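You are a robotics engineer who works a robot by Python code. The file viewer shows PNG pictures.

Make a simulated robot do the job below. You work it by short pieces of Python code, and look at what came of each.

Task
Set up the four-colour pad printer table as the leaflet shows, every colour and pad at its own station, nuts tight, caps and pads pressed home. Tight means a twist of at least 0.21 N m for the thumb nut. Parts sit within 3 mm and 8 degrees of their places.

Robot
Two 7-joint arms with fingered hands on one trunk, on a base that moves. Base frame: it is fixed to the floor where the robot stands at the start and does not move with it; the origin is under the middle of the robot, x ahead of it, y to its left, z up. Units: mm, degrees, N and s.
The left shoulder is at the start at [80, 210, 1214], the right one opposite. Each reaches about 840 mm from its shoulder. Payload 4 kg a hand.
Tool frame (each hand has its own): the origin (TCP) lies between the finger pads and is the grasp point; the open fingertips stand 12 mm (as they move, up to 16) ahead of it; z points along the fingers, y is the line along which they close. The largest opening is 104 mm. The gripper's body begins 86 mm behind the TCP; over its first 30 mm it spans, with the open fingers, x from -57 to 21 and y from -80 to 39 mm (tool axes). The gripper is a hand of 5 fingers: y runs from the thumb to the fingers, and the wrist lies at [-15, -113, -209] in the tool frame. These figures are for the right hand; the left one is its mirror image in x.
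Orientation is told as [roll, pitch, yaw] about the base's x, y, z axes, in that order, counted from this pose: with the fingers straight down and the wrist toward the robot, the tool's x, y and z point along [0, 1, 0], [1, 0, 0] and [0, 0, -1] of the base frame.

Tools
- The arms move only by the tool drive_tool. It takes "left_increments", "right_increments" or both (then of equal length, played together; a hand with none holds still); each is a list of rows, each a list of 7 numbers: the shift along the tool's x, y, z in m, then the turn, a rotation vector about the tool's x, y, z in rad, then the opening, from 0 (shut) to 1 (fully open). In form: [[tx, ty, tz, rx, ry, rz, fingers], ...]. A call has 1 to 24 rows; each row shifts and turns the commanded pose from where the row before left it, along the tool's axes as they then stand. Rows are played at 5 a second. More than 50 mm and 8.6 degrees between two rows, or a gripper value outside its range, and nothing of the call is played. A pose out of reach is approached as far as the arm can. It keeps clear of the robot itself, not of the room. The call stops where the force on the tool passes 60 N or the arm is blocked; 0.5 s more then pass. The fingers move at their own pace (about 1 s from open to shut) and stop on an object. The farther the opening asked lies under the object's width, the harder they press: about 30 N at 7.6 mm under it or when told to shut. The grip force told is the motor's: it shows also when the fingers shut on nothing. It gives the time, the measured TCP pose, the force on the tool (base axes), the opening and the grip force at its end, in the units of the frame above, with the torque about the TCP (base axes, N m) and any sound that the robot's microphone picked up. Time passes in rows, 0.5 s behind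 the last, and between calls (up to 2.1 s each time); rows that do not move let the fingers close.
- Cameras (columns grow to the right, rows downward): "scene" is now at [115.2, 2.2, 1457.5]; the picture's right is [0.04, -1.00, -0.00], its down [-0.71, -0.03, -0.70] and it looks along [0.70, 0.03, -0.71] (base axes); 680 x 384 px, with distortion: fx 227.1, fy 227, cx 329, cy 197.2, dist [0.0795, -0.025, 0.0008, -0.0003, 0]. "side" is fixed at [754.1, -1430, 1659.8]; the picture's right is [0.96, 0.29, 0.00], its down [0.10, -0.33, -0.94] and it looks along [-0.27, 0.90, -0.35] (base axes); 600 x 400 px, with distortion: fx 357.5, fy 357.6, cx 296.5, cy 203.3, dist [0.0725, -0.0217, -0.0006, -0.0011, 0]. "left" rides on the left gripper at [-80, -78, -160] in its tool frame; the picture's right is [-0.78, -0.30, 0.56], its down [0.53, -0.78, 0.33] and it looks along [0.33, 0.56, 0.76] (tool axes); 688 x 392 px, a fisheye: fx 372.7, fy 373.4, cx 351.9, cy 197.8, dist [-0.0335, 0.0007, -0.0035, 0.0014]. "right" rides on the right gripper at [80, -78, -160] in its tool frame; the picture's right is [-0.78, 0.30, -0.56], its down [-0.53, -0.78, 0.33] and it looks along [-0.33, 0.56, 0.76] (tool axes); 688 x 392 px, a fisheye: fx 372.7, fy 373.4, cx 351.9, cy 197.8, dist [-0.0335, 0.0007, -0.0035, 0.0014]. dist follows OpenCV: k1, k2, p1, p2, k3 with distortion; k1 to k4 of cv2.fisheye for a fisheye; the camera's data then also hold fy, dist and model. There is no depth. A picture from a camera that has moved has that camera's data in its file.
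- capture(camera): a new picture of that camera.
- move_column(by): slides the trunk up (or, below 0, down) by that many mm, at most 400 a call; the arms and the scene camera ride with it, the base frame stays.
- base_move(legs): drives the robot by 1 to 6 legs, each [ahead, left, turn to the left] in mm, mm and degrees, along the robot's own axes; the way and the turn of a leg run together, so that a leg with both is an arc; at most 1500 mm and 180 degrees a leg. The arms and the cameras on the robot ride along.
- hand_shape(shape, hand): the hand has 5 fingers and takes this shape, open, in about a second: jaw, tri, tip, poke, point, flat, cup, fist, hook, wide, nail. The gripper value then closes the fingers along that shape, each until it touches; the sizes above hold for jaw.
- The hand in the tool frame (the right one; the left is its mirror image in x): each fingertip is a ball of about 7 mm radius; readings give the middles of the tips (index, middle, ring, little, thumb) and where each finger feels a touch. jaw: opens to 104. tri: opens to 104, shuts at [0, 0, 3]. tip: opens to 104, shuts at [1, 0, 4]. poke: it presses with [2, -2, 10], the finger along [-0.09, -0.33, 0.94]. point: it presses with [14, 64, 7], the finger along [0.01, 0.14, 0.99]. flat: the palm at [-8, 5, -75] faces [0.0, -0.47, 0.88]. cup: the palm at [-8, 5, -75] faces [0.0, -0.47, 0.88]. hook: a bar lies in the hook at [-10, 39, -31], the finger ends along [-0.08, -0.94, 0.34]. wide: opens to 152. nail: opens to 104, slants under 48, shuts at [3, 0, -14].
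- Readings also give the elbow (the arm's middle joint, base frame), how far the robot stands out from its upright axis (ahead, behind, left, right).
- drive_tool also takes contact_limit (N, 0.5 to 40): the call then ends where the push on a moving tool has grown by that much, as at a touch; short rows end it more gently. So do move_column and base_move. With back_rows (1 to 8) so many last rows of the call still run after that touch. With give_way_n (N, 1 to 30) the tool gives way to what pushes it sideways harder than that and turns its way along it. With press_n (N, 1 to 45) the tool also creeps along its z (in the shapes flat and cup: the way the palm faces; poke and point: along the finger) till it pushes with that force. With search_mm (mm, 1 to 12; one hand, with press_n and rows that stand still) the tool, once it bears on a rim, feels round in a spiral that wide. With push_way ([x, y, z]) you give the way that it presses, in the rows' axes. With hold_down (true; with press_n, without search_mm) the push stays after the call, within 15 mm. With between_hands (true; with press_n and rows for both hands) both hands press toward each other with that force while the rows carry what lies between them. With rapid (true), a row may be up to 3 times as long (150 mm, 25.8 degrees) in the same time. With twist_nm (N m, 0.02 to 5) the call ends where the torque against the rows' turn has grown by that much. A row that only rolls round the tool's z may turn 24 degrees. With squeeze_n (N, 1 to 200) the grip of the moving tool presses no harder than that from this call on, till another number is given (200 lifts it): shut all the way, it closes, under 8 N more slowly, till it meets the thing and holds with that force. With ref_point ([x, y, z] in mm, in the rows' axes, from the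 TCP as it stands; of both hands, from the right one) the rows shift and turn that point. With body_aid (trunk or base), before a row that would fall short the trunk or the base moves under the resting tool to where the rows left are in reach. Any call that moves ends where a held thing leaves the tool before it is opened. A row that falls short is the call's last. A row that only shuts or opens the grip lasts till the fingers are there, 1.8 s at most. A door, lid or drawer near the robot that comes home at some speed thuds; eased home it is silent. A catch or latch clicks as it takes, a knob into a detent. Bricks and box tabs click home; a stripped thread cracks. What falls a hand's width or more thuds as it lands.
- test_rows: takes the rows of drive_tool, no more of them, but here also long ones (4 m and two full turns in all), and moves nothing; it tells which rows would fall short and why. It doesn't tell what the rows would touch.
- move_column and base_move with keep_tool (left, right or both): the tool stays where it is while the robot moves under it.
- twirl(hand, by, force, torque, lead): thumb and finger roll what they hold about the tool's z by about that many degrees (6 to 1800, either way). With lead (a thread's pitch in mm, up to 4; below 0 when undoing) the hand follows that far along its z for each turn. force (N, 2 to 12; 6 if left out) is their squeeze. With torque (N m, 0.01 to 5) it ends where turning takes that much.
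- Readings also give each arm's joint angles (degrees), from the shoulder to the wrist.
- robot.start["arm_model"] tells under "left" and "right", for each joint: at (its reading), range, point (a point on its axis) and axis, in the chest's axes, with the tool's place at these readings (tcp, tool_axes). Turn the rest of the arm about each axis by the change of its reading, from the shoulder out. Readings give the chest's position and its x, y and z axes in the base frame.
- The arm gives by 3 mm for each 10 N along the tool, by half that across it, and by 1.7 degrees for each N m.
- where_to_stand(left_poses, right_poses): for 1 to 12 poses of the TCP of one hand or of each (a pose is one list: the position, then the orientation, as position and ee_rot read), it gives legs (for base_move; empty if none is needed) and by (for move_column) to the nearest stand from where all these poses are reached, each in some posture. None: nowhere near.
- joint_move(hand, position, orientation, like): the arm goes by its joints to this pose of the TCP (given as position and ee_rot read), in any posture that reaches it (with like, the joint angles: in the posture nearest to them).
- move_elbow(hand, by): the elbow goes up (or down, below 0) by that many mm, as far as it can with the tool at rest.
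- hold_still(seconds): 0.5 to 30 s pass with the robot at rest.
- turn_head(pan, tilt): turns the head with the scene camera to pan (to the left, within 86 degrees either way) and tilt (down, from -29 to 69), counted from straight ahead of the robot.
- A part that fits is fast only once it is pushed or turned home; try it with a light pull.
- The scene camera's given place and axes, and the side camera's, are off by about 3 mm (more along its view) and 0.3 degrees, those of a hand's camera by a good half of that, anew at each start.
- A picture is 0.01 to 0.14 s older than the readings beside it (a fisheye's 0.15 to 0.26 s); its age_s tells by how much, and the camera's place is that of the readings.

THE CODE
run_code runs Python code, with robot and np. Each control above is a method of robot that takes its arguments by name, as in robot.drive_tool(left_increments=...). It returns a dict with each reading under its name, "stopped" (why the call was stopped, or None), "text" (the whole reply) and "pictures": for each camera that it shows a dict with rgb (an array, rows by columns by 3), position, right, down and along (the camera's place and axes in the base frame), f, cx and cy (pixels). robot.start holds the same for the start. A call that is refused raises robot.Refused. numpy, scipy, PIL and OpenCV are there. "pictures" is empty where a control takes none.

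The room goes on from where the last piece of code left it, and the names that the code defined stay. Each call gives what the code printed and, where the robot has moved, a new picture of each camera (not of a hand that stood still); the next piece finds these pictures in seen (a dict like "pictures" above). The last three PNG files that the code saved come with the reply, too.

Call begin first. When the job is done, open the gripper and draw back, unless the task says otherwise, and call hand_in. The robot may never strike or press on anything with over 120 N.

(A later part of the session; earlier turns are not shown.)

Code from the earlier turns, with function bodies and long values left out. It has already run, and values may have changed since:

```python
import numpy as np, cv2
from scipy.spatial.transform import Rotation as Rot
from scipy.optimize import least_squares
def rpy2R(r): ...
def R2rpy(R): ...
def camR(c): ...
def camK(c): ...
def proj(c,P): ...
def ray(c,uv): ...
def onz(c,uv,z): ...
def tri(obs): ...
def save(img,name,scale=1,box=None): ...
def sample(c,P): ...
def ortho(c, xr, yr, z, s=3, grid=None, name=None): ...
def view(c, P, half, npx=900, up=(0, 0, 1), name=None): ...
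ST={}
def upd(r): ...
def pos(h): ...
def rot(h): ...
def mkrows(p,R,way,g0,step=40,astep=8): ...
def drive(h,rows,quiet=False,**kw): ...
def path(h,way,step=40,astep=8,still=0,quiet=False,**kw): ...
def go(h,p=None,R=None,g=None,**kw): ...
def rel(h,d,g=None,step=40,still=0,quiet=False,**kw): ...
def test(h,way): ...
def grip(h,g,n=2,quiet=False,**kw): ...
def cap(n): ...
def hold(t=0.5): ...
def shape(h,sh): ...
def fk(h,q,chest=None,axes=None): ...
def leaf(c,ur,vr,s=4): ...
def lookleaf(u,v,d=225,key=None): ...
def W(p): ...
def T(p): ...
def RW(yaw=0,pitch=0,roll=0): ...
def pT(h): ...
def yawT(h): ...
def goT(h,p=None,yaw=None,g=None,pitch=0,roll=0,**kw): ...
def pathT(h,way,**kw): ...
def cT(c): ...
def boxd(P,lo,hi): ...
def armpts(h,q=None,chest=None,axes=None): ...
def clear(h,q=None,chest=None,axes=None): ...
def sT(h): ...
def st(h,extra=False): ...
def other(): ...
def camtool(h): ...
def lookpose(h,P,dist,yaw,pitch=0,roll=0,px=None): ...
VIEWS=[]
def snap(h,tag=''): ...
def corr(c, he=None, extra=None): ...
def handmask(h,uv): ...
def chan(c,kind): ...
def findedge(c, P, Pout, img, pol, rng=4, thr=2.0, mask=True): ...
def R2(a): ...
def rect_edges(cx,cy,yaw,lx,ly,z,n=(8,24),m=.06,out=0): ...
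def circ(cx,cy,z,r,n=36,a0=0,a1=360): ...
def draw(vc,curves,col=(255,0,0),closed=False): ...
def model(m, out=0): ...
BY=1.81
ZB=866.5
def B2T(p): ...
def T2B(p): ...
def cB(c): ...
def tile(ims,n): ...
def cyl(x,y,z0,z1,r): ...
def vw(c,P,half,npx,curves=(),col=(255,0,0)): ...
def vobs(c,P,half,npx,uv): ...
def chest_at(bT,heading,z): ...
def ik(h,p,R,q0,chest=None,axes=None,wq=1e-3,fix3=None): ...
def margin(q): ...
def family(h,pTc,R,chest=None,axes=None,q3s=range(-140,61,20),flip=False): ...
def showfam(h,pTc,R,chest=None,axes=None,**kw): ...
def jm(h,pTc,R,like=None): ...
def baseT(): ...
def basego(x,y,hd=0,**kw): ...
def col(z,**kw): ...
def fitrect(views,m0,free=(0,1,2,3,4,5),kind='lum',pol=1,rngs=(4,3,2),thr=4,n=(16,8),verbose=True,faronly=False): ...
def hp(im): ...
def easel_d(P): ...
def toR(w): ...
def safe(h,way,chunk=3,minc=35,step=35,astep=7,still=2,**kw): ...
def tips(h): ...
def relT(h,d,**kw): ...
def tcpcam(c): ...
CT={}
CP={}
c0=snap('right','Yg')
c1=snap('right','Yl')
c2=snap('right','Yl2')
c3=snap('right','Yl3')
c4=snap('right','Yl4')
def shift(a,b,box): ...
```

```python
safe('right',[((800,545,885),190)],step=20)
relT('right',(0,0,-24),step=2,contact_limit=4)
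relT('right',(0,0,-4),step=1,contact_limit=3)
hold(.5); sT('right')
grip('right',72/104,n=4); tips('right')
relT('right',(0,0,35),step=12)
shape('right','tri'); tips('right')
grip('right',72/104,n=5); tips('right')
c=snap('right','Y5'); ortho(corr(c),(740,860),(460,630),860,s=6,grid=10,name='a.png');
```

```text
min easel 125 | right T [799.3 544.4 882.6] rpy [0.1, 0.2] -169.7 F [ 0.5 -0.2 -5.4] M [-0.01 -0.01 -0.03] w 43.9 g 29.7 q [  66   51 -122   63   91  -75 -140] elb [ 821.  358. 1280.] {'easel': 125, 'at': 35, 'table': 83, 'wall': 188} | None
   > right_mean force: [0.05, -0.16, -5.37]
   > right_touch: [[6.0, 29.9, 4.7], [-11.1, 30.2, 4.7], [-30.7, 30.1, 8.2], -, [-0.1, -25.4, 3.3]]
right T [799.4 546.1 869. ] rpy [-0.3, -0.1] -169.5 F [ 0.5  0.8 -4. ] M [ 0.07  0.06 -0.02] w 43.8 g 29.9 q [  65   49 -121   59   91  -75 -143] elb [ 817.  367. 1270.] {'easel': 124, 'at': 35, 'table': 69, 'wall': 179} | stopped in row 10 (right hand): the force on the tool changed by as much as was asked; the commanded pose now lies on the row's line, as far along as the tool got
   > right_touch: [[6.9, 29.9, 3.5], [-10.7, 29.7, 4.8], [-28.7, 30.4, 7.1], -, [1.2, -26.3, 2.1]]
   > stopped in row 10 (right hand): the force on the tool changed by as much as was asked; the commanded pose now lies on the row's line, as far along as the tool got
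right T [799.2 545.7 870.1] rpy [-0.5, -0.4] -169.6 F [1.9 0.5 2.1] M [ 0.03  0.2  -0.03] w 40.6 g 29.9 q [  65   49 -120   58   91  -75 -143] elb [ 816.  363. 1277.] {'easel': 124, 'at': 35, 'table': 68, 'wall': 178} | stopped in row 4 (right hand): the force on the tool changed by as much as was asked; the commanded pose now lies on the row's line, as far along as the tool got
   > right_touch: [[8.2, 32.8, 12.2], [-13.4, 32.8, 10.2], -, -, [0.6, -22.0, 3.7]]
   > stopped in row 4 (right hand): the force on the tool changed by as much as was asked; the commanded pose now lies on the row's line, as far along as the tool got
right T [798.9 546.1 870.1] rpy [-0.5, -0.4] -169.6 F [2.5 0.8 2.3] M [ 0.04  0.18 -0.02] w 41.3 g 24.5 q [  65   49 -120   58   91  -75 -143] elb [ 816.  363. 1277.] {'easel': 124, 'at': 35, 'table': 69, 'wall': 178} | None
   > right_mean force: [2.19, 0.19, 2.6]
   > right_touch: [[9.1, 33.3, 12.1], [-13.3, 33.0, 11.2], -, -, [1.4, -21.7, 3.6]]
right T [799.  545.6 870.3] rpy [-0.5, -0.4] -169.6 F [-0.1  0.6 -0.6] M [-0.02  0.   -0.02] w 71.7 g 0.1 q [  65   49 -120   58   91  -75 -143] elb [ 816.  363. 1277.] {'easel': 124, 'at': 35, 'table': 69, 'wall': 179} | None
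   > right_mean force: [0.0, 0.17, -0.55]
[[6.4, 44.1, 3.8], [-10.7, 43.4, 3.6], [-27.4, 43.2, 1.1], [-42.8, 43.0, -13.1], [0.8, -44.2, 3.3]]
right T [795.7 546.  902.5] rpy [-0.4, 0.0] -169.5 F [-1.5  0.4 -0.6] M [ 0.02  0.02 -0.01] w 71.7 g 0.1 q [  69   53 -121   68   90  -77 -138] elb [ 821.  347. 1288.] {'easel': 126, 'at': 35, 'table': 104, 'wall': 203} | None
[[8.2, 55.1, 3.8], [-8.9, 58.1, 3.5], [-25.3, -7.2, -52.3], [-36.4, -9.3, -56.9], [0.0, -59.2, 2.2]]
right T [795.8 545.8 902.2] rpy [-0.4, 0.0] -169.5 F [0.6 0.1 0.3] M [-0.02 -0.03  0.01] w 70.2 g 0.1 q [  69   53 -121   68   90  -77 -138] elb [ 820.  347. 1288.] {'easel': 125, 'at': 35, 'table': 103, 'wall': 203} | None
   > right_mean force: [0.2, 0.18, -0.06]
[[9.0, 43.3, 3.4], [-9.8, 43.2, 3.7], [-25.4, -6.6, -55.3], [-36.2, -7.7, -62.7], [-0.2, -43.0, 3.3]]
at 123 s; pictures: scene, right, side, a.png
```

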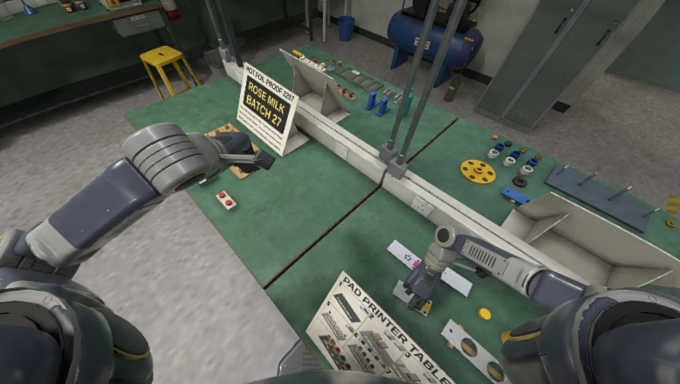

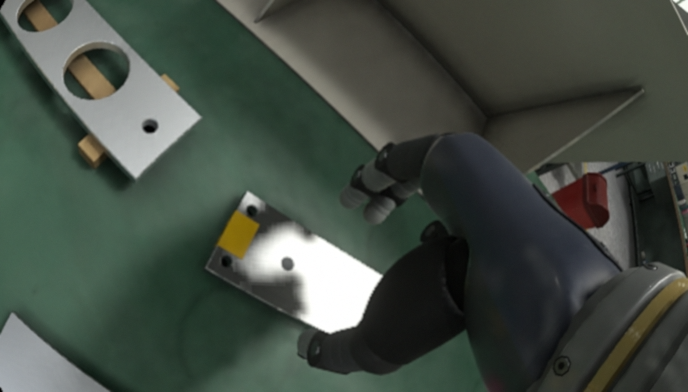

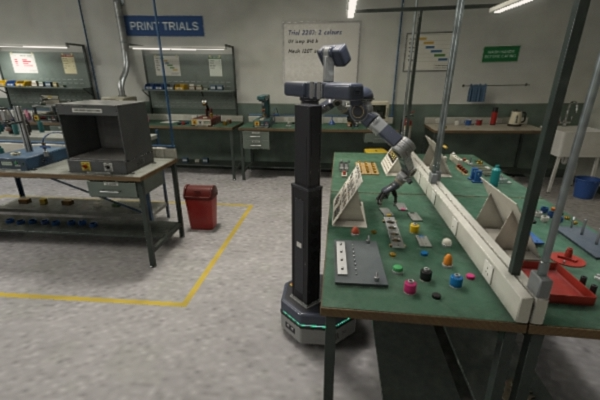

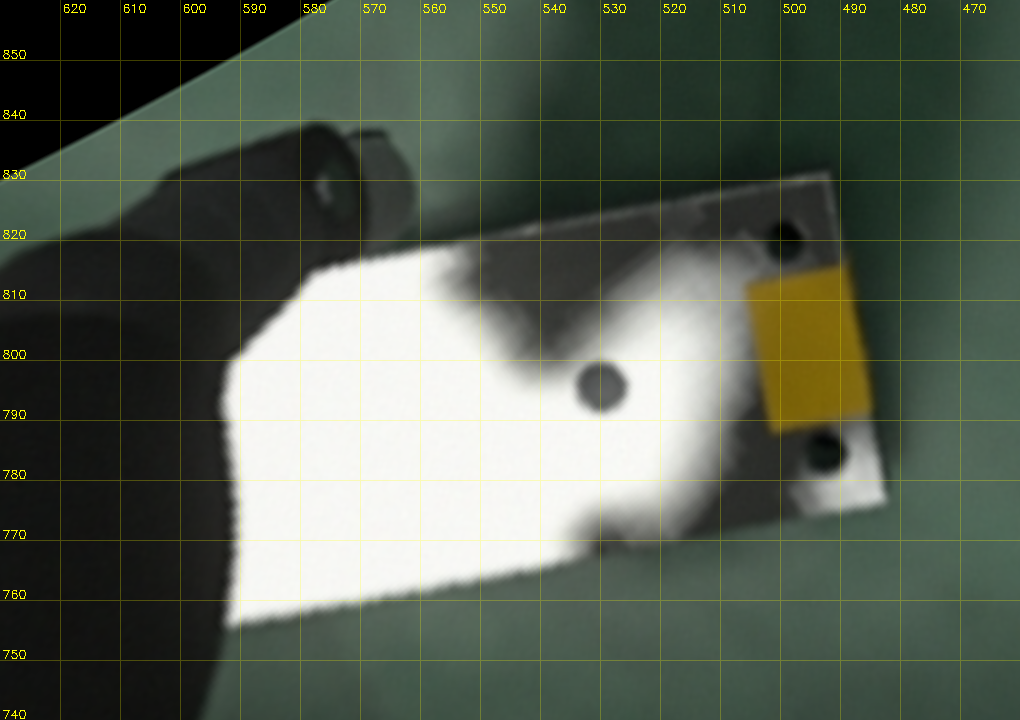

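```python
def darkblob(c,P,z,r=5.5,s=8,pol=-1,kind='lum'):
    # centre of a dark round spot near P, in a top view at height z
    P=np.array(P[:2],float)
    for it in range(4):
        im=ortho(c,(P[0]-r-2,P[0]+r+2),(P[1]-r-2,P[1]+r+2),z,s=s); g=chan({'rgb':im},kind)*pol
        n=g.shape[0]; a=(r+2)-(np.arange(n)+.5)/s; X,Y=np.meshgrid(a,a[:g.shape[1]],indexing='ij'); D=np.hypot(X,Y)
        hi=np.percentile(g[D<r*.5],80); lo=np.percentile(g[(D>r*.8)&(D<r)],85)
        w=np.clip((g-lo)/(hi-lo+1e-6)-.25,0,.4)*(D<r)
        P=P+[(w*X).sum()/w.sum(),(w*Y).sum()/w.sum()]
    return P
def platefromholes(a,b):
    # a: hole on the left when looking toward the coloured end
    mid=(np.array(a)+b)/2; d=np.array(a)-b; e=np.array([d[1],-d[0]])/np.linalg.norm(d)
    return mid-51.5*e,np.degrees(np.arctan2(e[1],e[0])),np.linalg.norm(d)
c=corr(VIEWS[-1]); ha=darkblob(c,(819.5,499.3),860); hb=darkblob(c,(784.5,492.7),860); ctr,ang,sp=platefromholes(ha,hb); print(ha,hb,ctr,ang,sp)
goT('right',(ctr[0],ctr[1]+.5,872),ang-90,step=15,still=2)
relT('right',(0,0,-16),step=2,contact_limit=3)
drive('right',[[0,0,0,0,0,0,66/104]]*4,press_n=6); tips('right')
drive('right',[[0,0,0,0,0,0,40/104]]*6,squeeze_n=18); tips('right')
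c0=snap('right','Yg')
relT('right',(0,0,18),step=3,still=5); tips('right')
c1=snap('right','Yl'); hold(5); c2=snap('right','Yl'); sT('right')
save(np.hstack([c['rgb'][150:370,210:420] for c in (c0,c1,c2)]),'a.png',2.2)
for c in (c1,c2): print(shift(c0,c,(220,170,310,270)))
```

```text
[820.13 499.2 ] [784.96 492.64] [793.1  546.55] -79.4383414944573 35.76932556816088
right T [794.7 544.8 872. ] rpy [0.1, 0.2] -169.4 F [0.8 0.4 0.5] M [ 0.02 -0.03  0.  ] w 70.2 g 0.2 q [  66   49 -120   61   89  -75 -141] elb [ 814.  362. 1271.] {'easel': 119, 'at': 35, 'table': 73, 'wall': 186} | None
   > right_mean force: [-0.22, 0.06, -0.21]
right T [795.  546.3 862.5] rpy [0.1, -0.1] -169.6 F [ 0.6 -0.5  3.1] M [0.01 0.12 0.01] w 70.1 g 0.1 q [  64   48 -120   58   90  -74 -143] elb [ 813.  370. 1268.] {'easel': 118, 'at': 35, 'table': 62, 'wall': 180} | stopped in row 8 (right hand): the force on the tool changed by as much as was asked; the commanded pose now lies on the row's line, as far along as the tool got
   > right_touch: [-, [-11.6, 43.1, 11.7], -, -, -]
   > stopped in row 8 (right hand): the force on the tool changed by as much as was asked; the commanded pose now lies on the row's line, as far along as the tool got
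right T [794.8 547.7 860.1] rpy [0.0, -0.2] -169.7 F [ 1.2 -0.3  6.5] M [ 0.02  0.23 -0.02] w 66.8 g 0.0 q [  64   48 -120   57   90  -74 -143] elb [ 816.  372. 1267.] {'easel': 119, 'at': 35, 'table': 62, 'wall': 179} | None
   > right_mean force: [0.81, 0.5, 5.01]
   > right_touch: [[12.8, 44.3, 11.9], [-10.5, 38.9, 11.3], -, -, -]
[[8.4, 41.0, 4.1], [-9.1, 38.0, 3.6], [-25.4, -6.6, -55.3], [-36.2, -7.7, -62.7], [-0.2, -42.9, 3.6]]
right T [794.7 548.2 861.2] rpy [0.1, -0.2] -169.6 F [-1.1 -0.3  7.1] M [-0.02  0.06 -0.01] w 49.0 g 18.3 q [  64   48 -120   57   90  -74 -143] elb [ 815.  373. 1268.] {'easel': 117, 'at': 35, 'table': 61, 'wall': 180} | None
   > right_mean force: [-0.85, -0.37, 6.58]
   > right_touch: [[9.9, 29.6, 5.5], [-9.1, 28.6, 4.7], -, -, [0.6, -28.9, 3.5]]
[[9.6, 33.5, 4.0], [-8.5, 33.4, 3.9], [-24.8, -6.3, -64.2], [-35.6, -7.0, -68.5], [-0.6, -32.7, 3.0]]
right T [795.1 548.4 877.8] rpy [0.1, 0.3] -169.6 F [ 0.2  0.1 -4.6] M [0.01 0.01 0.03] w 48.6 g 17.6 q [  66   49 -120   62   89  -75 -140] elb [ 817.  362. 1276.] {'easel': 120, 'at': 35, 'table': 77, 'wall': 189} | None
   > right_mean force: [-0.01, 0.1, -5.04]
   > right_touch: [[8.8, 27.9, 4.1], [-8.2, 27.5, 3.3], -, -, [0.1, -28.4, 3.0]]
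[[9.2, 32.2, 4.0], [-9.0, 32.3, 3.5], [-24.9, -5.1, -65.8], [-36.5, -4.2, -69.5], [-0.6, -32.7, 3.0]]
right T [795.1 548.4 877.8] rpy [0.1, 0.3] -169.6 F [-0.3 -1.6 -5.2] M [ 0.    0.   -0.01] w 47.9 g 18.2 q [  66   49 -120   62   89  -75 -140] elb [ 817.  362. 1276.] {'easel': 120, 'at': 35, 'table': 77, 'wall': 189} | None
   > right_mean force: [0.14, 0.04, -5.48]
   > right_touch: [[9.7, 27.6, 3.7], [-9.2, 28.4, 3.5], -, -, [-0.6, -28.2, 3.3]]
((array([35.29, 46.22]), np.float64(1597.0)), (array([34.42, 46.53]), np.float64(1618.0)))
((array([35.29, 46.22]), np.float64(1597.0)), (array([34.64, 46.99]), np.float64(1621.0)))
at 136 s; pictures: scene, right, side, a.png
```

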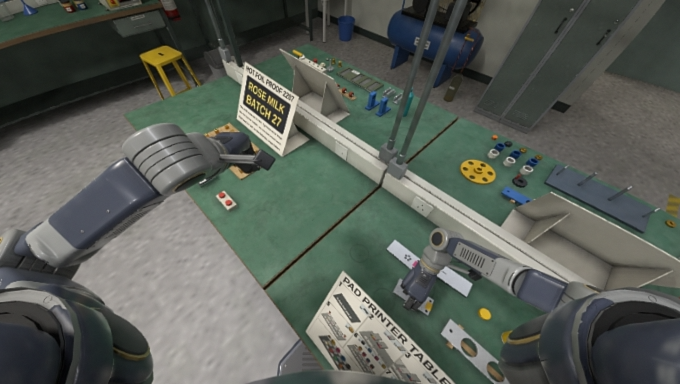

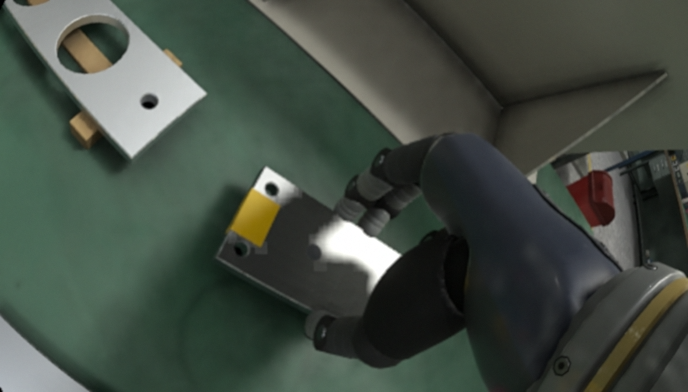

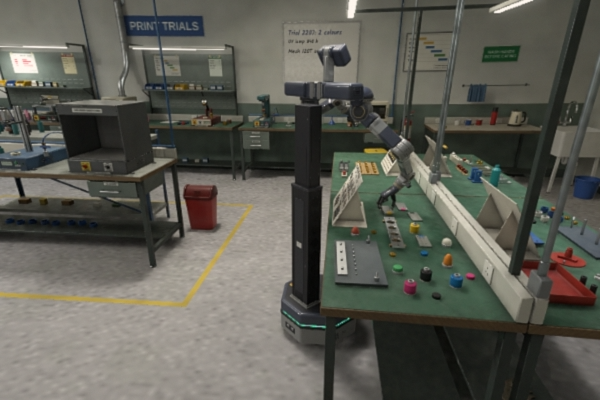

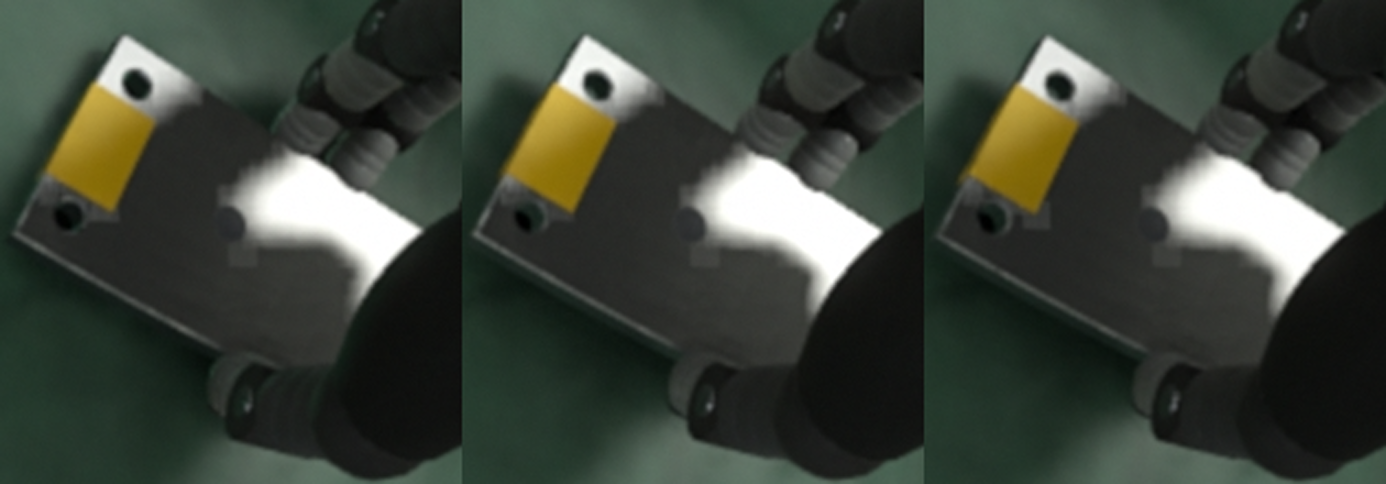

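```python
safe('right',[((810,545,920),None),((830,540,965),175)],step=20,astep=5)
b=baseT(); d=np.array([320-b[0],90-b[1],0])@R2(b[2])
upd(robot.base_move(legs=[[float(d[0]),float(d[1]),0]])); print(baseT(),ST['stopped']); sT('right'); sT('left')
c=snap('right','Yc'); print(shift(c0,c,(220,170,310,270)))
```

```text
min easel 141 | right T [829.1 538.7 964. ] rpy [0.3, -0.1] -185.0 F [ 0.1 -0.1 -5.2] M [ 0.01 -0.   -0.02] w 47.3 g 18.1 q [  77   58 -115   74   95  -81 -128] elb [ 813.  310. 1314.] {'easel': 166, 'at': 35, 'table': 162, 'wall': 215} | None
   > right_mean force: [0.1, -0.05, -5.23]
   > right_touch: [[9.3, 28.3, 4.4], [-8.9, 27.1, 3.9], -, -, [1.1, -27.9, 2.7]]
[327.24  85.07  46.9 ] None
right T [758.8  79.7 962.4] rpy [0.0, -0.1] -184.2 F [ 1.2 -0.4 -5.1] M [ 0.04 -0.02 -0.01] w 47.3 g 18.1 q [  77   58 -115   74   95  -81 -128] elb [ 747. -149. 1311.] {'easel': 221, 'at': 35, 'table': 163, 'wall': 266} | None
   > right_touch: [[8.9, 28.1, 4.2], [-9.1, 27.7, 4.1], -, -, [-1.1, -27.8, 3.0]]
left T [ 506.1  535.2 1300.5] rpy [0.1, -10.4] 46.6 F [-0.4 -0.2  0.9] M [0.06 0.01 0.02] w 0.0 g 0.1 q [ 55  67 -71 128  40 -94  54] elb [ 153.  551. 1338.] {'easel': 251, 'at': 35, 'table': 473, 'wall': 718} | None
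((array([35.29, 46.22]), np.float64(1597.0)), (array([34.8 , 47.23]), np.float64(1620.0)))
at 142 s; pictures: scene, right, left, side
```

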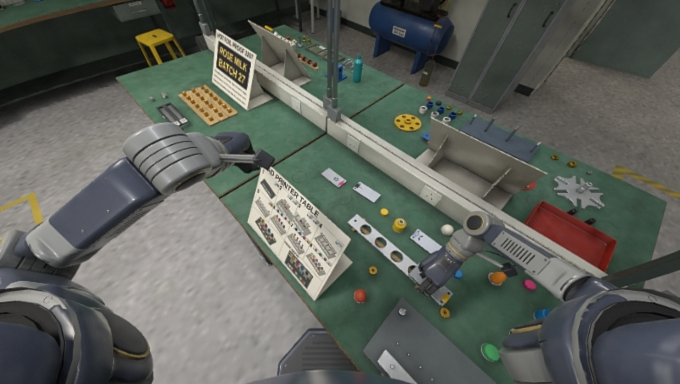

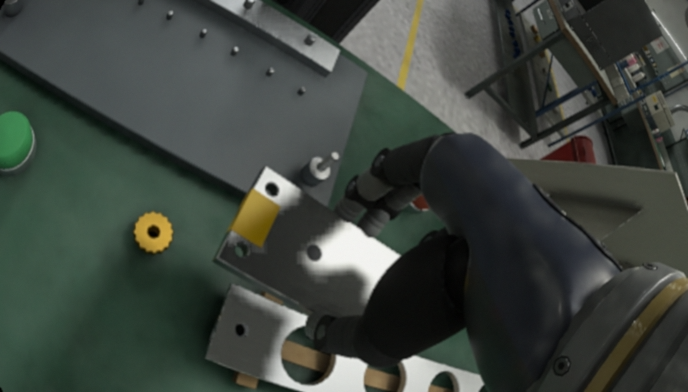

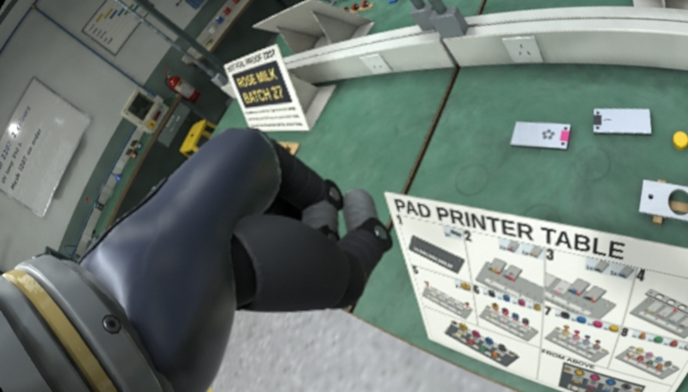

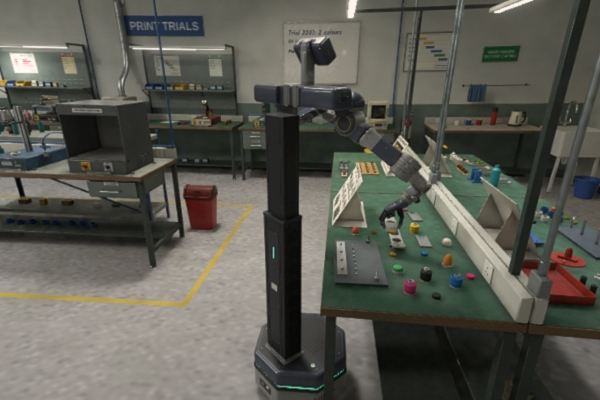

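```python
upd(robot.base_move(legs=[[0,0,-47]])); print(baseT(),ST['stopped'])
basego(215,10); sT('right'); sT('left')
for y in (112.5,-112.5):
    p=B2T([35.5,y,878]); print(p); showfam('right',p,RW(90+BY),q3s=range(-140,-39,20))
```

```text
[322.86  83.81   1.  ] None
base [216.86   9.59   1.  ] None
right T [ 517.8 -303.   962.4] rpy [0.1, -0.1] 129.9 F [-0.3  0.2 -6. ] M [ 0.03 -0.02 -0.01] w 47.0 g 17.8 q [  77   58 -115   74   95  -81 -128] elb [ 347. -454. 1314.] {'easel': 578, 'at': 35, 'table': 162, 'wall': 494} | None
   > right_touch: [[9.3, 28.4, 4.2], [-9.3, 27.9, 4.1], -, -, [0.0, -28.0, 2.8]]
left T [ 670.4  195.7 1300.3] rpy [0.2, -10.3] 0.8 F [-0.1 -0.7  0.3] M [ 0.01  0.03 -0.01] w 0.0 g 0.1 q [ 55  67 -71 128  40 -94  55] elb [ 433.  459. 1339.] {'easel': 229, 'at': 8, 'table': 379, 'wall': 600} | None
[629.81  26.03 878.  ]
   [   7   62 -140   51   -3   21   70] elb [ 568. -238. 1334.] m 7 {'easel': 252, 'at': 35, 'table': 76, 'wall': 415}
   [  15   53 -120   51  128  -27  -85] elb [ 532. -277. 1289.] m 27 {'easel': 252, 'at': 35, 'table': 76, 'wall': 415}
   [  15   53 -120   51  -52   27   95] elb [ 532. -277. 1289.] m 27 {'easel': 252, 'at': 35, 'table': 76, 'wall': 415}
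   [  21   43 -100   51   98  -37  -76] elb [ 486. -286. 1243.] m 47 {'easel': 252, 'at': 35, 'table': 76, 'wall': 415}
   [  21   43 -100   51  -82   37  104] elb [ 486. -286. 1243.] m 47 {'easel': 252, 'at': 35, 'table': 76, 'wall': 415}
   [ 21  33 -80  51  78 -46 -77] elb [ 444. -271. 1208.] m 49 {'easel': 252, 'at': 35, 'table': 76, 'wall': 415}
   [  21   33  -80   51 -102   46  103] elb [ 444. -271. 1208.] m 49 {'easel': 252, 'at': 35, 'table': 76, 'wall': 415}
   [ 15  26 -60  51  65 -53 -80] elb [ 414. -246. 1188.] m 49 {'easel': 252, 'at': 35, 'table': 76, 'wall': 415}
   [  7  22 -40  51  55 -58 -83] elb [ 395. -221. 1177.] m 49 {'easel': 252, 'at': 35, 'table': 76, 'wall': 415}
[ 636.92 -198.86  878.  ]
   [  41   62 -140   49  159  -41 -123] elb [ 499. -383. 1334.] m 5 {'easel': 477, 'at': 35, 'table': 76, 'wall': 408}
   [  41   62 -140   49  -21   42   57] elb [ 499. -383. 1334.] m 7 {'easel': 477, 'at': 35, 'table': 76, 'wall': 408}
   [  49   53 -120   49  126  -48 -111] elb [ 450. -395. 1291.] m 27 {'easel': 477, 'at': 35, 'table': 76, 'wall': 408}
   [  49   53 -120   49  -54   48   69] elb [ 451. -395. 1291.] m 27 {'easel': 477, 'at': 35, 'table': 76, 'wall': 408}
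   [  54   44 -100   49  100  -58 -106] elb [ 409. -378. 1247.] m 47 {'easel': 477, 'at': 35, 'table': 76, 'wall': 408}
   [  54   44 -100   49  -80   58   74] elb [ 409. -378. 1247.] m 47 {'easel': 477, 'at': 35, 'table': 76, 'wall': 408}
   [  54   35  -80   49   80  -67 -106] elb [ 384. -344. 1212.] m 47 {'easel': 477, 'at': 35, 'table': 76, 'wall': 408}
   [  54   35  -80   49 -100   67   74] elb [ 384. -344. 1213.] m 47 {'easel': 477, 'at': 35, 'table': 76, 'wall': 408}
   [  49   28  -60   49   65  -74 -108] elb [ 373. -308. 1191.] m 41 {'easel': 477, 'at': 35, 'table': 76, 'wall': 408}
   [  49   28  -60   49 -115   74   72] elb [ 373. -308. 1191.] m 41 {'easel': 477, 'at': 35, 'table': 76, 'wall': 408}
   [  41   23  -40   49   53  -79 -111] elb [ 372. -276. 1180.] m 36 {'easel': 477, 'at': 35, 'table': 76, 'wall': 408}
   [  41   23  -40   49 -127   79   69] elb [ 372. -276. 1180.] m 36 {'easel': 477, 'at': 35, 'table': 76, 'wall': 408}
at 147 s; pictures: scene, right, left, side
```

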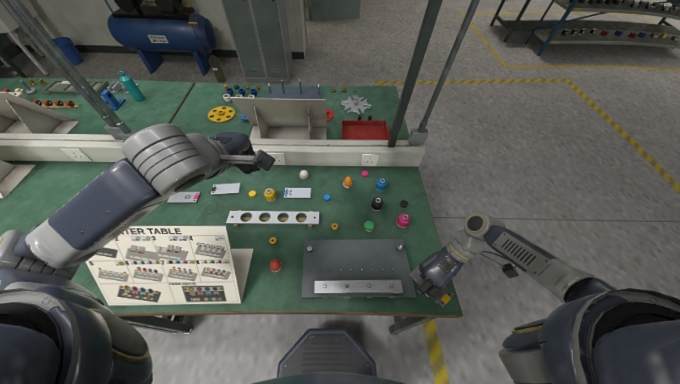

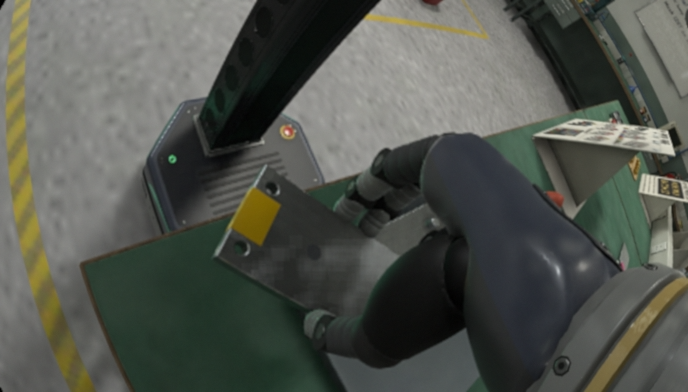

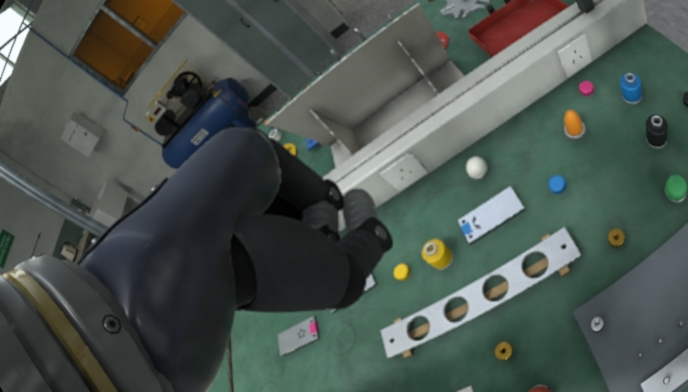

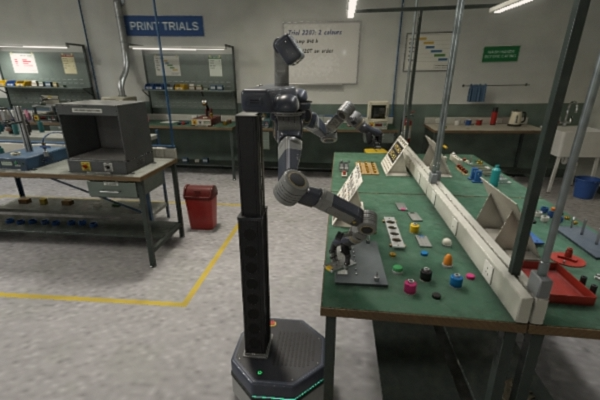

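```python
safe('right',[((580,-200,950),105),(B2T([55,105,935]),90+BY)],step=25,astep=5,still=4)
c=snap('right','Yp'); print(shift(c0,c,(220,170,310,270)))
ortho(cB(corr(c)),(-110,60),(-30,200),ZB+8,s=5,grid=10,name='a.png');
```

```text
min easel 255 | right T [648.1  22.6 935.4] rpy [0.1, 0.1] 91.8 F [-0.3  0.5 -4.6] M [ 0.03 -0.02 -0.01] w 47.2 g 17.6 q [ 27  44 -95  62  85 -46 -66] elb [ 484. -308. 1251.] {'easel': 255, 'at': 35, 'table': 134, 'wall': 413} | None
   > right_mean force: [0.25, 0.25, -5.5]
   > right_touch: [[8.9, 26.8, 3.7], [-9.7, 27.4, 3.5], -, -, [-0.8, -28.3, 3.0]]
((array([35.29, 46.22]), np.float64(1597.0)), (array([33.67, 50.97]), np.float64(1630.0)))
at 154 s; pictures: scene, right, left, side, a.png
```

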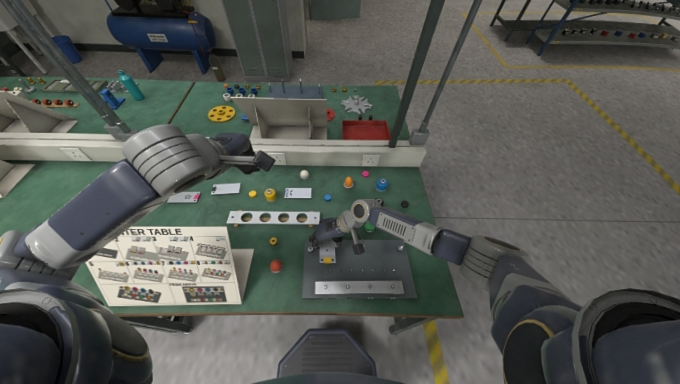

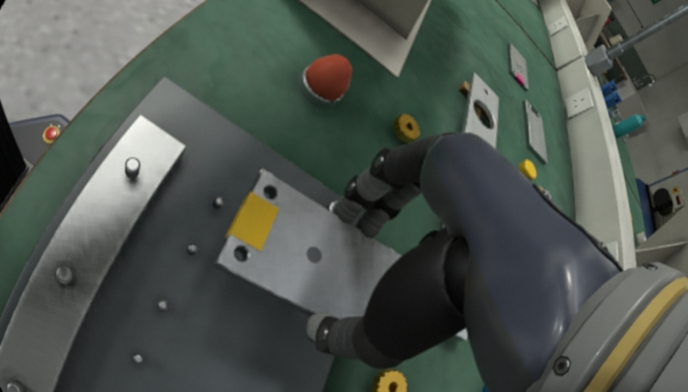

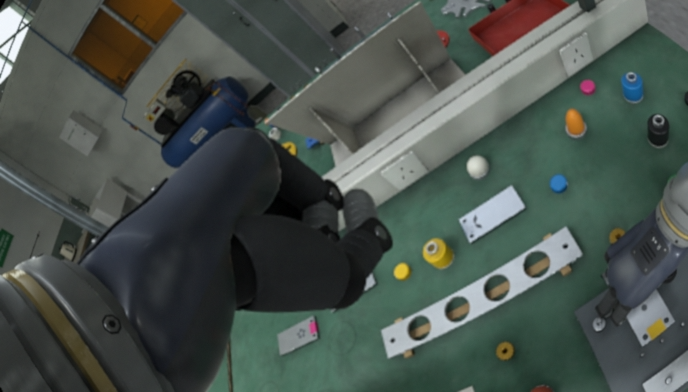

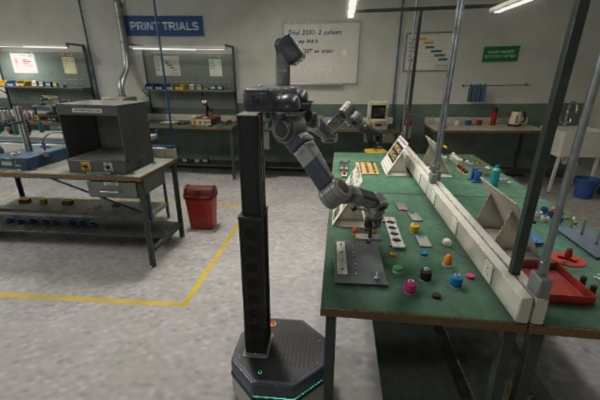

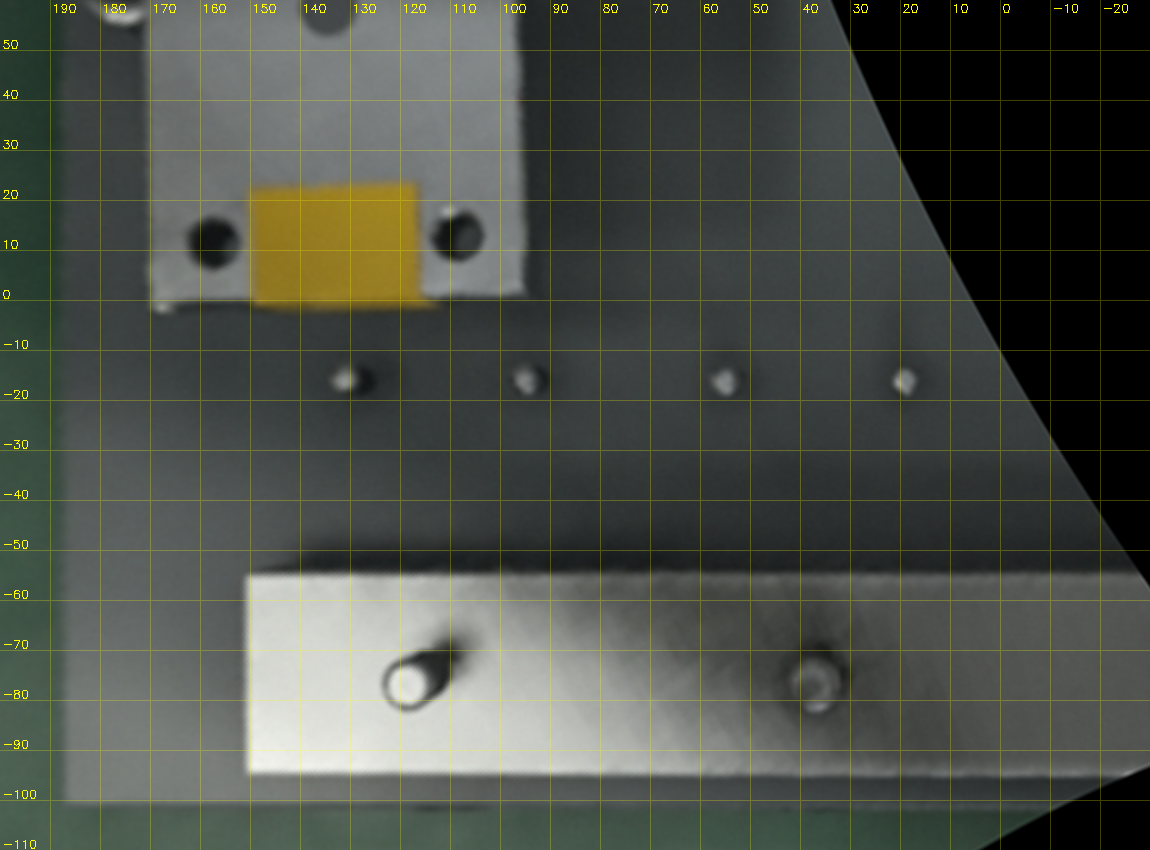

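```python
lib6 = r'''
ZR=879.0
def nudge(c,e):
    d=dict(c); R=camR(c); d['position']=c['position']+e[:3]; R=Rot.from_rotvec(np.radians(e[3:])).as_matrix()@R
    d['right'],d['down'],d['along']=R.T; return d
def locB(c0,mask=True,verbose=True,rngs=(4,2.5),skip=()):
    # camera (base-plate frame) refined on the rail's and base plate's edges
    c=cB(corr(c0)); e=np.zeros(6); L=chan(c,'lum'); G=chan(c,'gr')
    E=rect_edges(-74.06,0.1,0,39.75,299.6,ZR,n=(10,60),m=.04)+rect_edges(0,0,0,209.85,390.3,866.3,n=(30,50))
    Eo=rect_edges(-74.06,0.1,0,39.75,299.6,ZR,n=(10,60),m=.04,out=2)+rect_edges(0,0,0,209.85,390.3,866.3,n=(30,50),out=2)
    for rng in rngs:
        cc=nudge(c,e); O=[]
        for j in range(8):
            far=((Eo[j][0]-E[j][0])@(E[j][0]-cc['position']))>15
            if (j>=4 and not far) or j in skip: continue
            uv,n,ok=findedge(cc,E[j],Eo[j],L if j<4 else G,1 if j<4 else -1,rng,5 if j<4 else 2.0,mask)
            if ok.sum()>2: O.append((j,uv,n,ok))
        def res(x):
            cc=nudge(c,x)
            return np.concatenate([((proj(cc,E[j])-uv)*n).sum(1)[ok]/.5 for j,uv,n,ok in O]+[x/[1,1,1,.1,.1,.1]])
        S=least_squares(res,e,loss='soft_l1'); e=S.x
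    if verbose: print('locB',e,[(j,int(ok.sum())) for j,_,_,ok in O],'med',round(np.median(np.abs(S.fun))*.5,2))
    return nudge(c,e)
def pB(h): return T2B(pT(h))
def BW(v): return W(np.asarray(v,float)@R2(BY).T)
def relB(h,d,dyaw=0,g=None,step=40,astep=8,still=0,quiet=False,**kw):
    R=Rot.from_euler('z',dyaw,degrees=True).as_matrix()@rot(h)
    return path(h,[(pos(h)+BW(d),R,g)],step=step,astep=astep,still=still,quiet=quiet,**kw)
'''
open('lib6.py','w').write(lib6); exec(lib6)
def holes(c,z,guess):
    ha=darkblob(c,guess[0],z); hb=darkblob(c,guess[1],z); d=ha-hb
    return ha,hb,(ha+hb)/2,np.degrees(np.arctan2(-d[0],d[1])),np.linalg.norm(d)
def handholes(c,dz=(0,-1.5,-3)):
    # holes of the held plate, for some heights of its top under the TCP
    raw=VIEWS[c['id']]; tc=c['position']-camR(c)@CT['right'].T@CP['right']; out=[]
    for d in dz:
        z=tc[2]+d; g=[onz(c,uv,z) for uv in HUV]
        r=holes(c,z,g); out.append((z,)+r); print('  z %.1f mid'%z,r[2],'yaw %.2f spacing %.2f'%(r[3],r[4]))
    return out
HUV=[(270,192),(241,253)]
cb=locB(c); o=handholes(cb)
mid=o[1][3]; yaw=o[1][4]
relB('right',(-16+12-mid[0],112.5-mid[1]+0.9*yaw,893-pB('right')[2]),-yaw,step=15,still=4)
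c=snap('right','Yp2'); cb=locB(c); o=handholes(cb)
a=ortho(cb,(-60,30),(40,170),o[1][0],s=6,grid=10); b=ortho(cb,(-60,30),(0,130),ZB+8,s=6,grid=10); save(np.hstack([a,b]),'a.png')
```

```text
locB [0.3  0.34 0.98 0.14 0.05 0.07] [(0, 33), (1, 35), (3, 10), (4, 25), (7, 23)] med 0.21
  z 935.6 mid [  1.77 106.84] yaw 1.40 spacing 35.84
  z 934.1 mid [  2.03 107.51] yaw 1.40 spacing 36.17
  z 932.6 mid [  2.28 108.19] yaw 1.40 spacing 36.50
right T [642.8  25.5 893.4] rpy [-0.2, 0.0] 90.5 F [-0.6 -3.3 -3.4] M [ 0.13 -0.04 -0.04] w 46.9 g 17.9 q [ 23  40 -92  54  86 -42 -72] elb [ 472. -288. 1229.] {'easel': 252, 'at': 35, 'table': 93, 'wall': 409} | None
   > right_mean force: [0.17, -3.11, -3.65]
   > right_touch: [[9.5, 27.1, 4.2], [-9.1, 27.2, 3.6], -, -, [0.1, -29.1, 3.6]]
locB [-0.45  0.32  1.02  0.01  0.1  -0.16] [(0, 27), (1, 31), (3, 10), (4, 22), (7, 24)] med 0.27
  z 894.3 mid [ -3.17 110.69] yaw -1.47 spacing 35.74
  z 892.8 mid [ -2.89 111.37] yaw -1.47 spacing 36.07
  z 891.3 mid [ -2.62 112.05] yaw -1.47 spacing 36.40
at 156 s; pictures: scene, right, side, a.png
```

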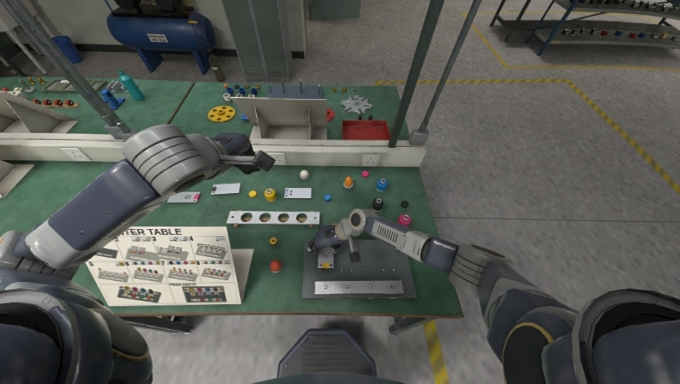

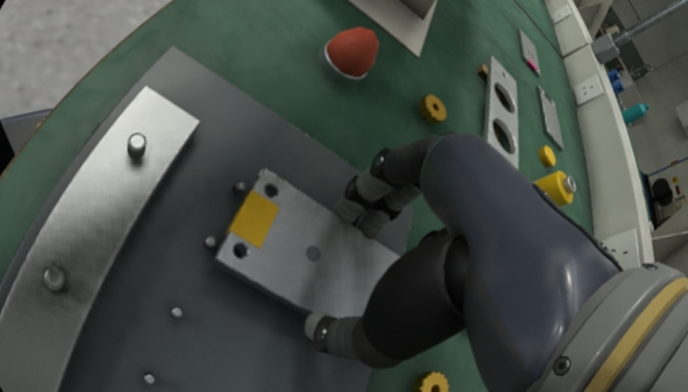

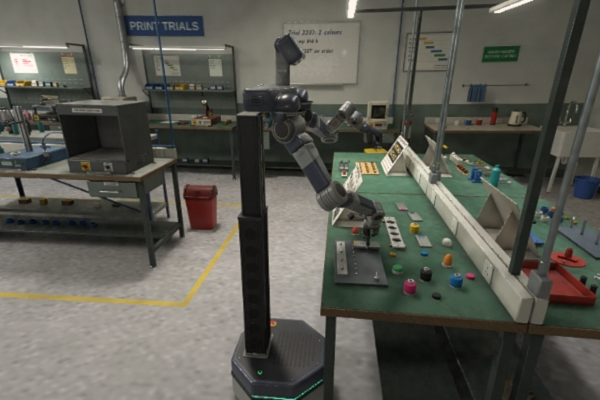

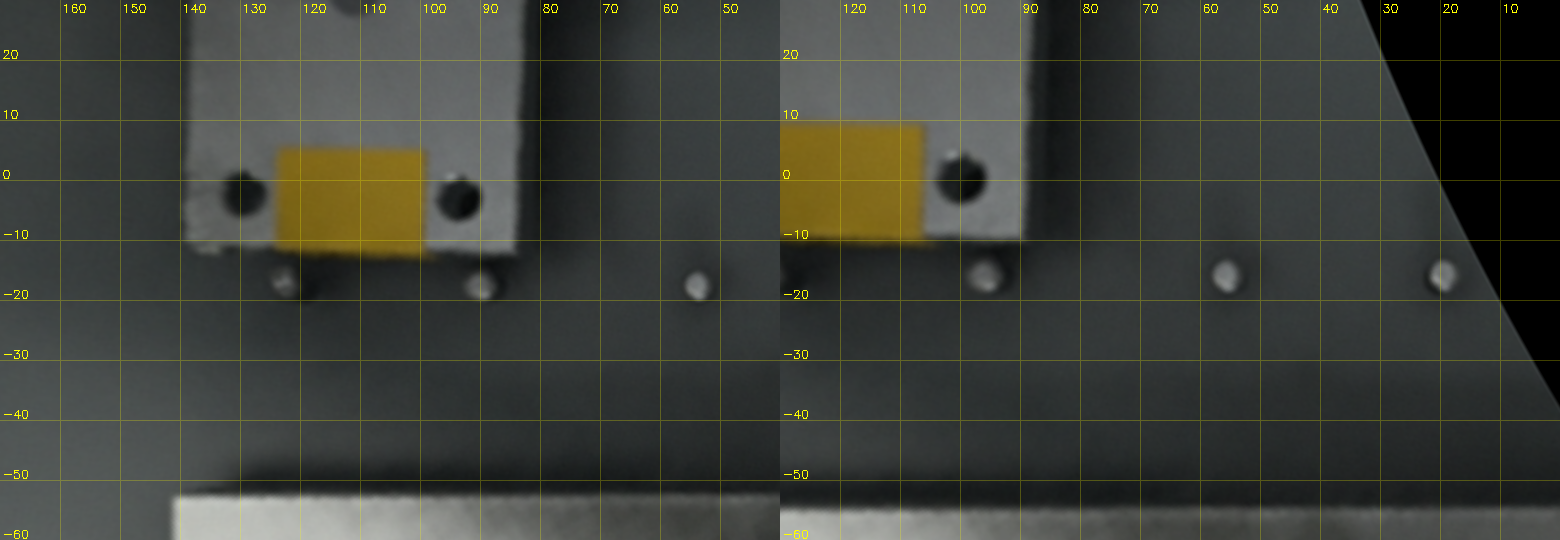

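```python
relB('right',(-12.5,0,0),step=6,still=5)
c=snap('right','Yp3'); cb=locB(c); o=handholes(cb); print(pB('right'))
a=ortho(cb,(-60,30),(40,170),o[1][0],s=6,grid=10); b=ortho(cb,(-60,30),(0,130),ZB+8,s=6,grid=10); save(np.hstack([a,b]),'a.png')
```

```text
right T [630.3  27.  892.8] rpy [-0.1, 0.2] 90.4 F [-0.6 -0.9 -5.1] M [ 0.02  0.03 -0.01] w 46.9 g 17.8 q [ 26  40 -95  57  85 -41 -69] elb [ 467. -298. 1234.] {'easel': 251, 'at': 35, 'table': 94, 'wall': 421} | None
   > right_mean force: [-0.06, 0.28, -5.41]
   > right_touch: [[8.8, 27.1, 3.6], [-9.6, 27.1, 3.6], -, -, [0.0, -28.7, 2.7]]
locB [ 0.01 -0.25  0.73 -0.02  0.06  0.06] [(0, 33), (1, 29), (3, 10), (4, 25), (7, 22)] med 0.26
Traceback (most recent call last):
  File "code40", line 3, in <module>
    c=snap('right','Yp3'); cb=locB(c); o=handholes(cb); print(pB('right'))
                                         ~~~~~~~~~^^^^
  File "code39", line 40, in handholes
    r=holes(c,z,g); out.append((z,)+r); print('  z %.1f mid'%z,r[2],'yaw %.2f spacing %.2f'%(r[3],r[4]))
  File "code39", line 33, in holes
    ha=darkblob(c,guess[0],z); hb=darkblob(c,guess[1],z); d=ha-hb
  File "code35", line 8, in darkblob
    hi=np.percentile(g[D<r*.5],80); lo=np.percentile(g[(D>r*.8)&(D<r)],85)
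                     ~^^^^^^^^
IndexError: boolean index did not match indexed array along axis 1; size of axis is 120 but size of corresponding boolean axis is 119
at 157 s; pictures: scene, right, side
```

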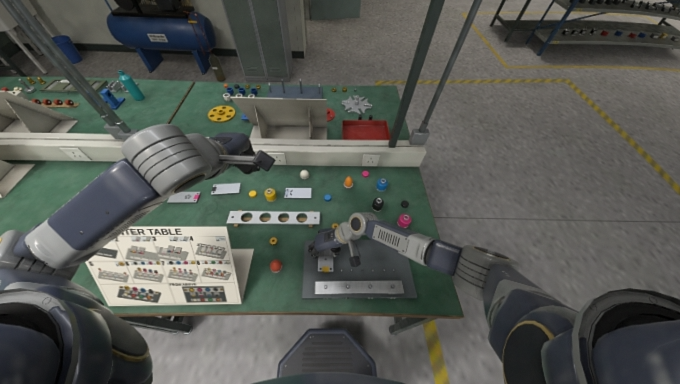

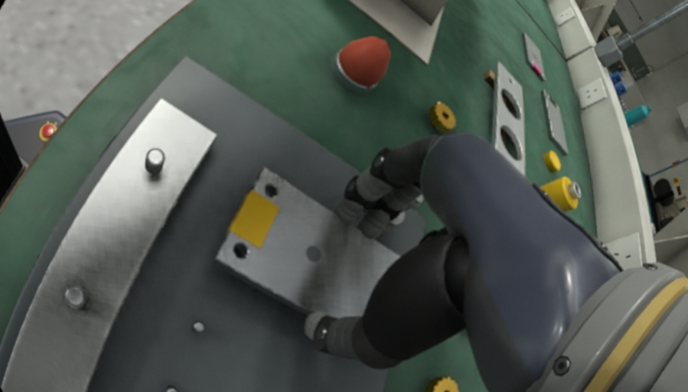

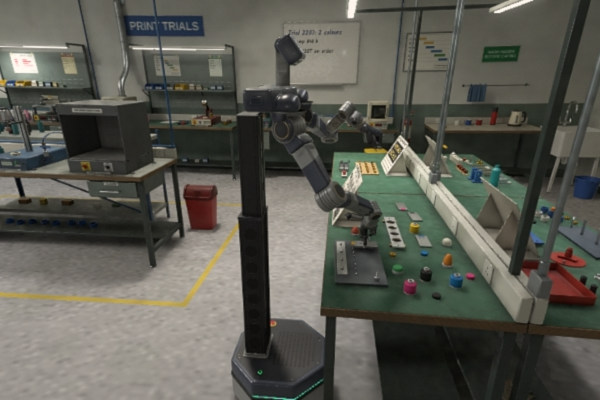

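```python
def darkblob(c,P,z,r=5.5,s=8,pol=-1,kind='lum'):
    P=np.array(P[:2],float); a=np.arange(-(r+1),r+1.01,1/s); X,Y=np.meshgrid(a,a,indexing='ij'); D=np.hypot(X,Y)
    for it in range(5):
        g=chan({'rgb':sample(c,np.stack([X+P[0],Y+P[1],np.full_like(X,z)],-1))},kind)*pol
        hi=np.percentile(g[D<r*.5],80); lo=np.percentile(g[(D>r*.8)&(D<r)],85)
        w=np.clip((g-lo)/(hi-lo+1e-6)-.2,0,.3)*(D<r)
        P=P+[(w*X).sum()/w.sum(),(w*Y).sum()/w.sum()]
    return P
o=handholes(cb); print(pB('right'))
def showplate(cb,z,yc,name='a.png'):
    im=ortho(cb,(-40,40),(yc-45,yc+45),z,s=10).copy()
    f=lambda x,y:(int((yc+45-y)*10*16-8),int((40-x)*10*16-8))
    for dy in(-18,18): cv2.circle(im,f(-16,yc+dy),35*16,(255,0,0),1,cv2.LINE_AA,4)
    cv2.rectangle(im,f(-24.3,yc+28),f(60,yc-28),(255,0,0),1,cv2.LINE_AA,4)
    save(im,name); return im
showplate(cb,o[1][0],112.5);
```

```text
z 893.9 mid [-15.84 112.47] yaw -1.25 spacing 35.55
  z 892.4 mid [-15.57 113.14] yaw -1.25 spacing 35.88
  z 890.9 mid [-15.3  113.82] yaw -1.25 spacing 36.21
[ 35.98 113.43 892.8 ]
at 157 s; pictures: a.png
```

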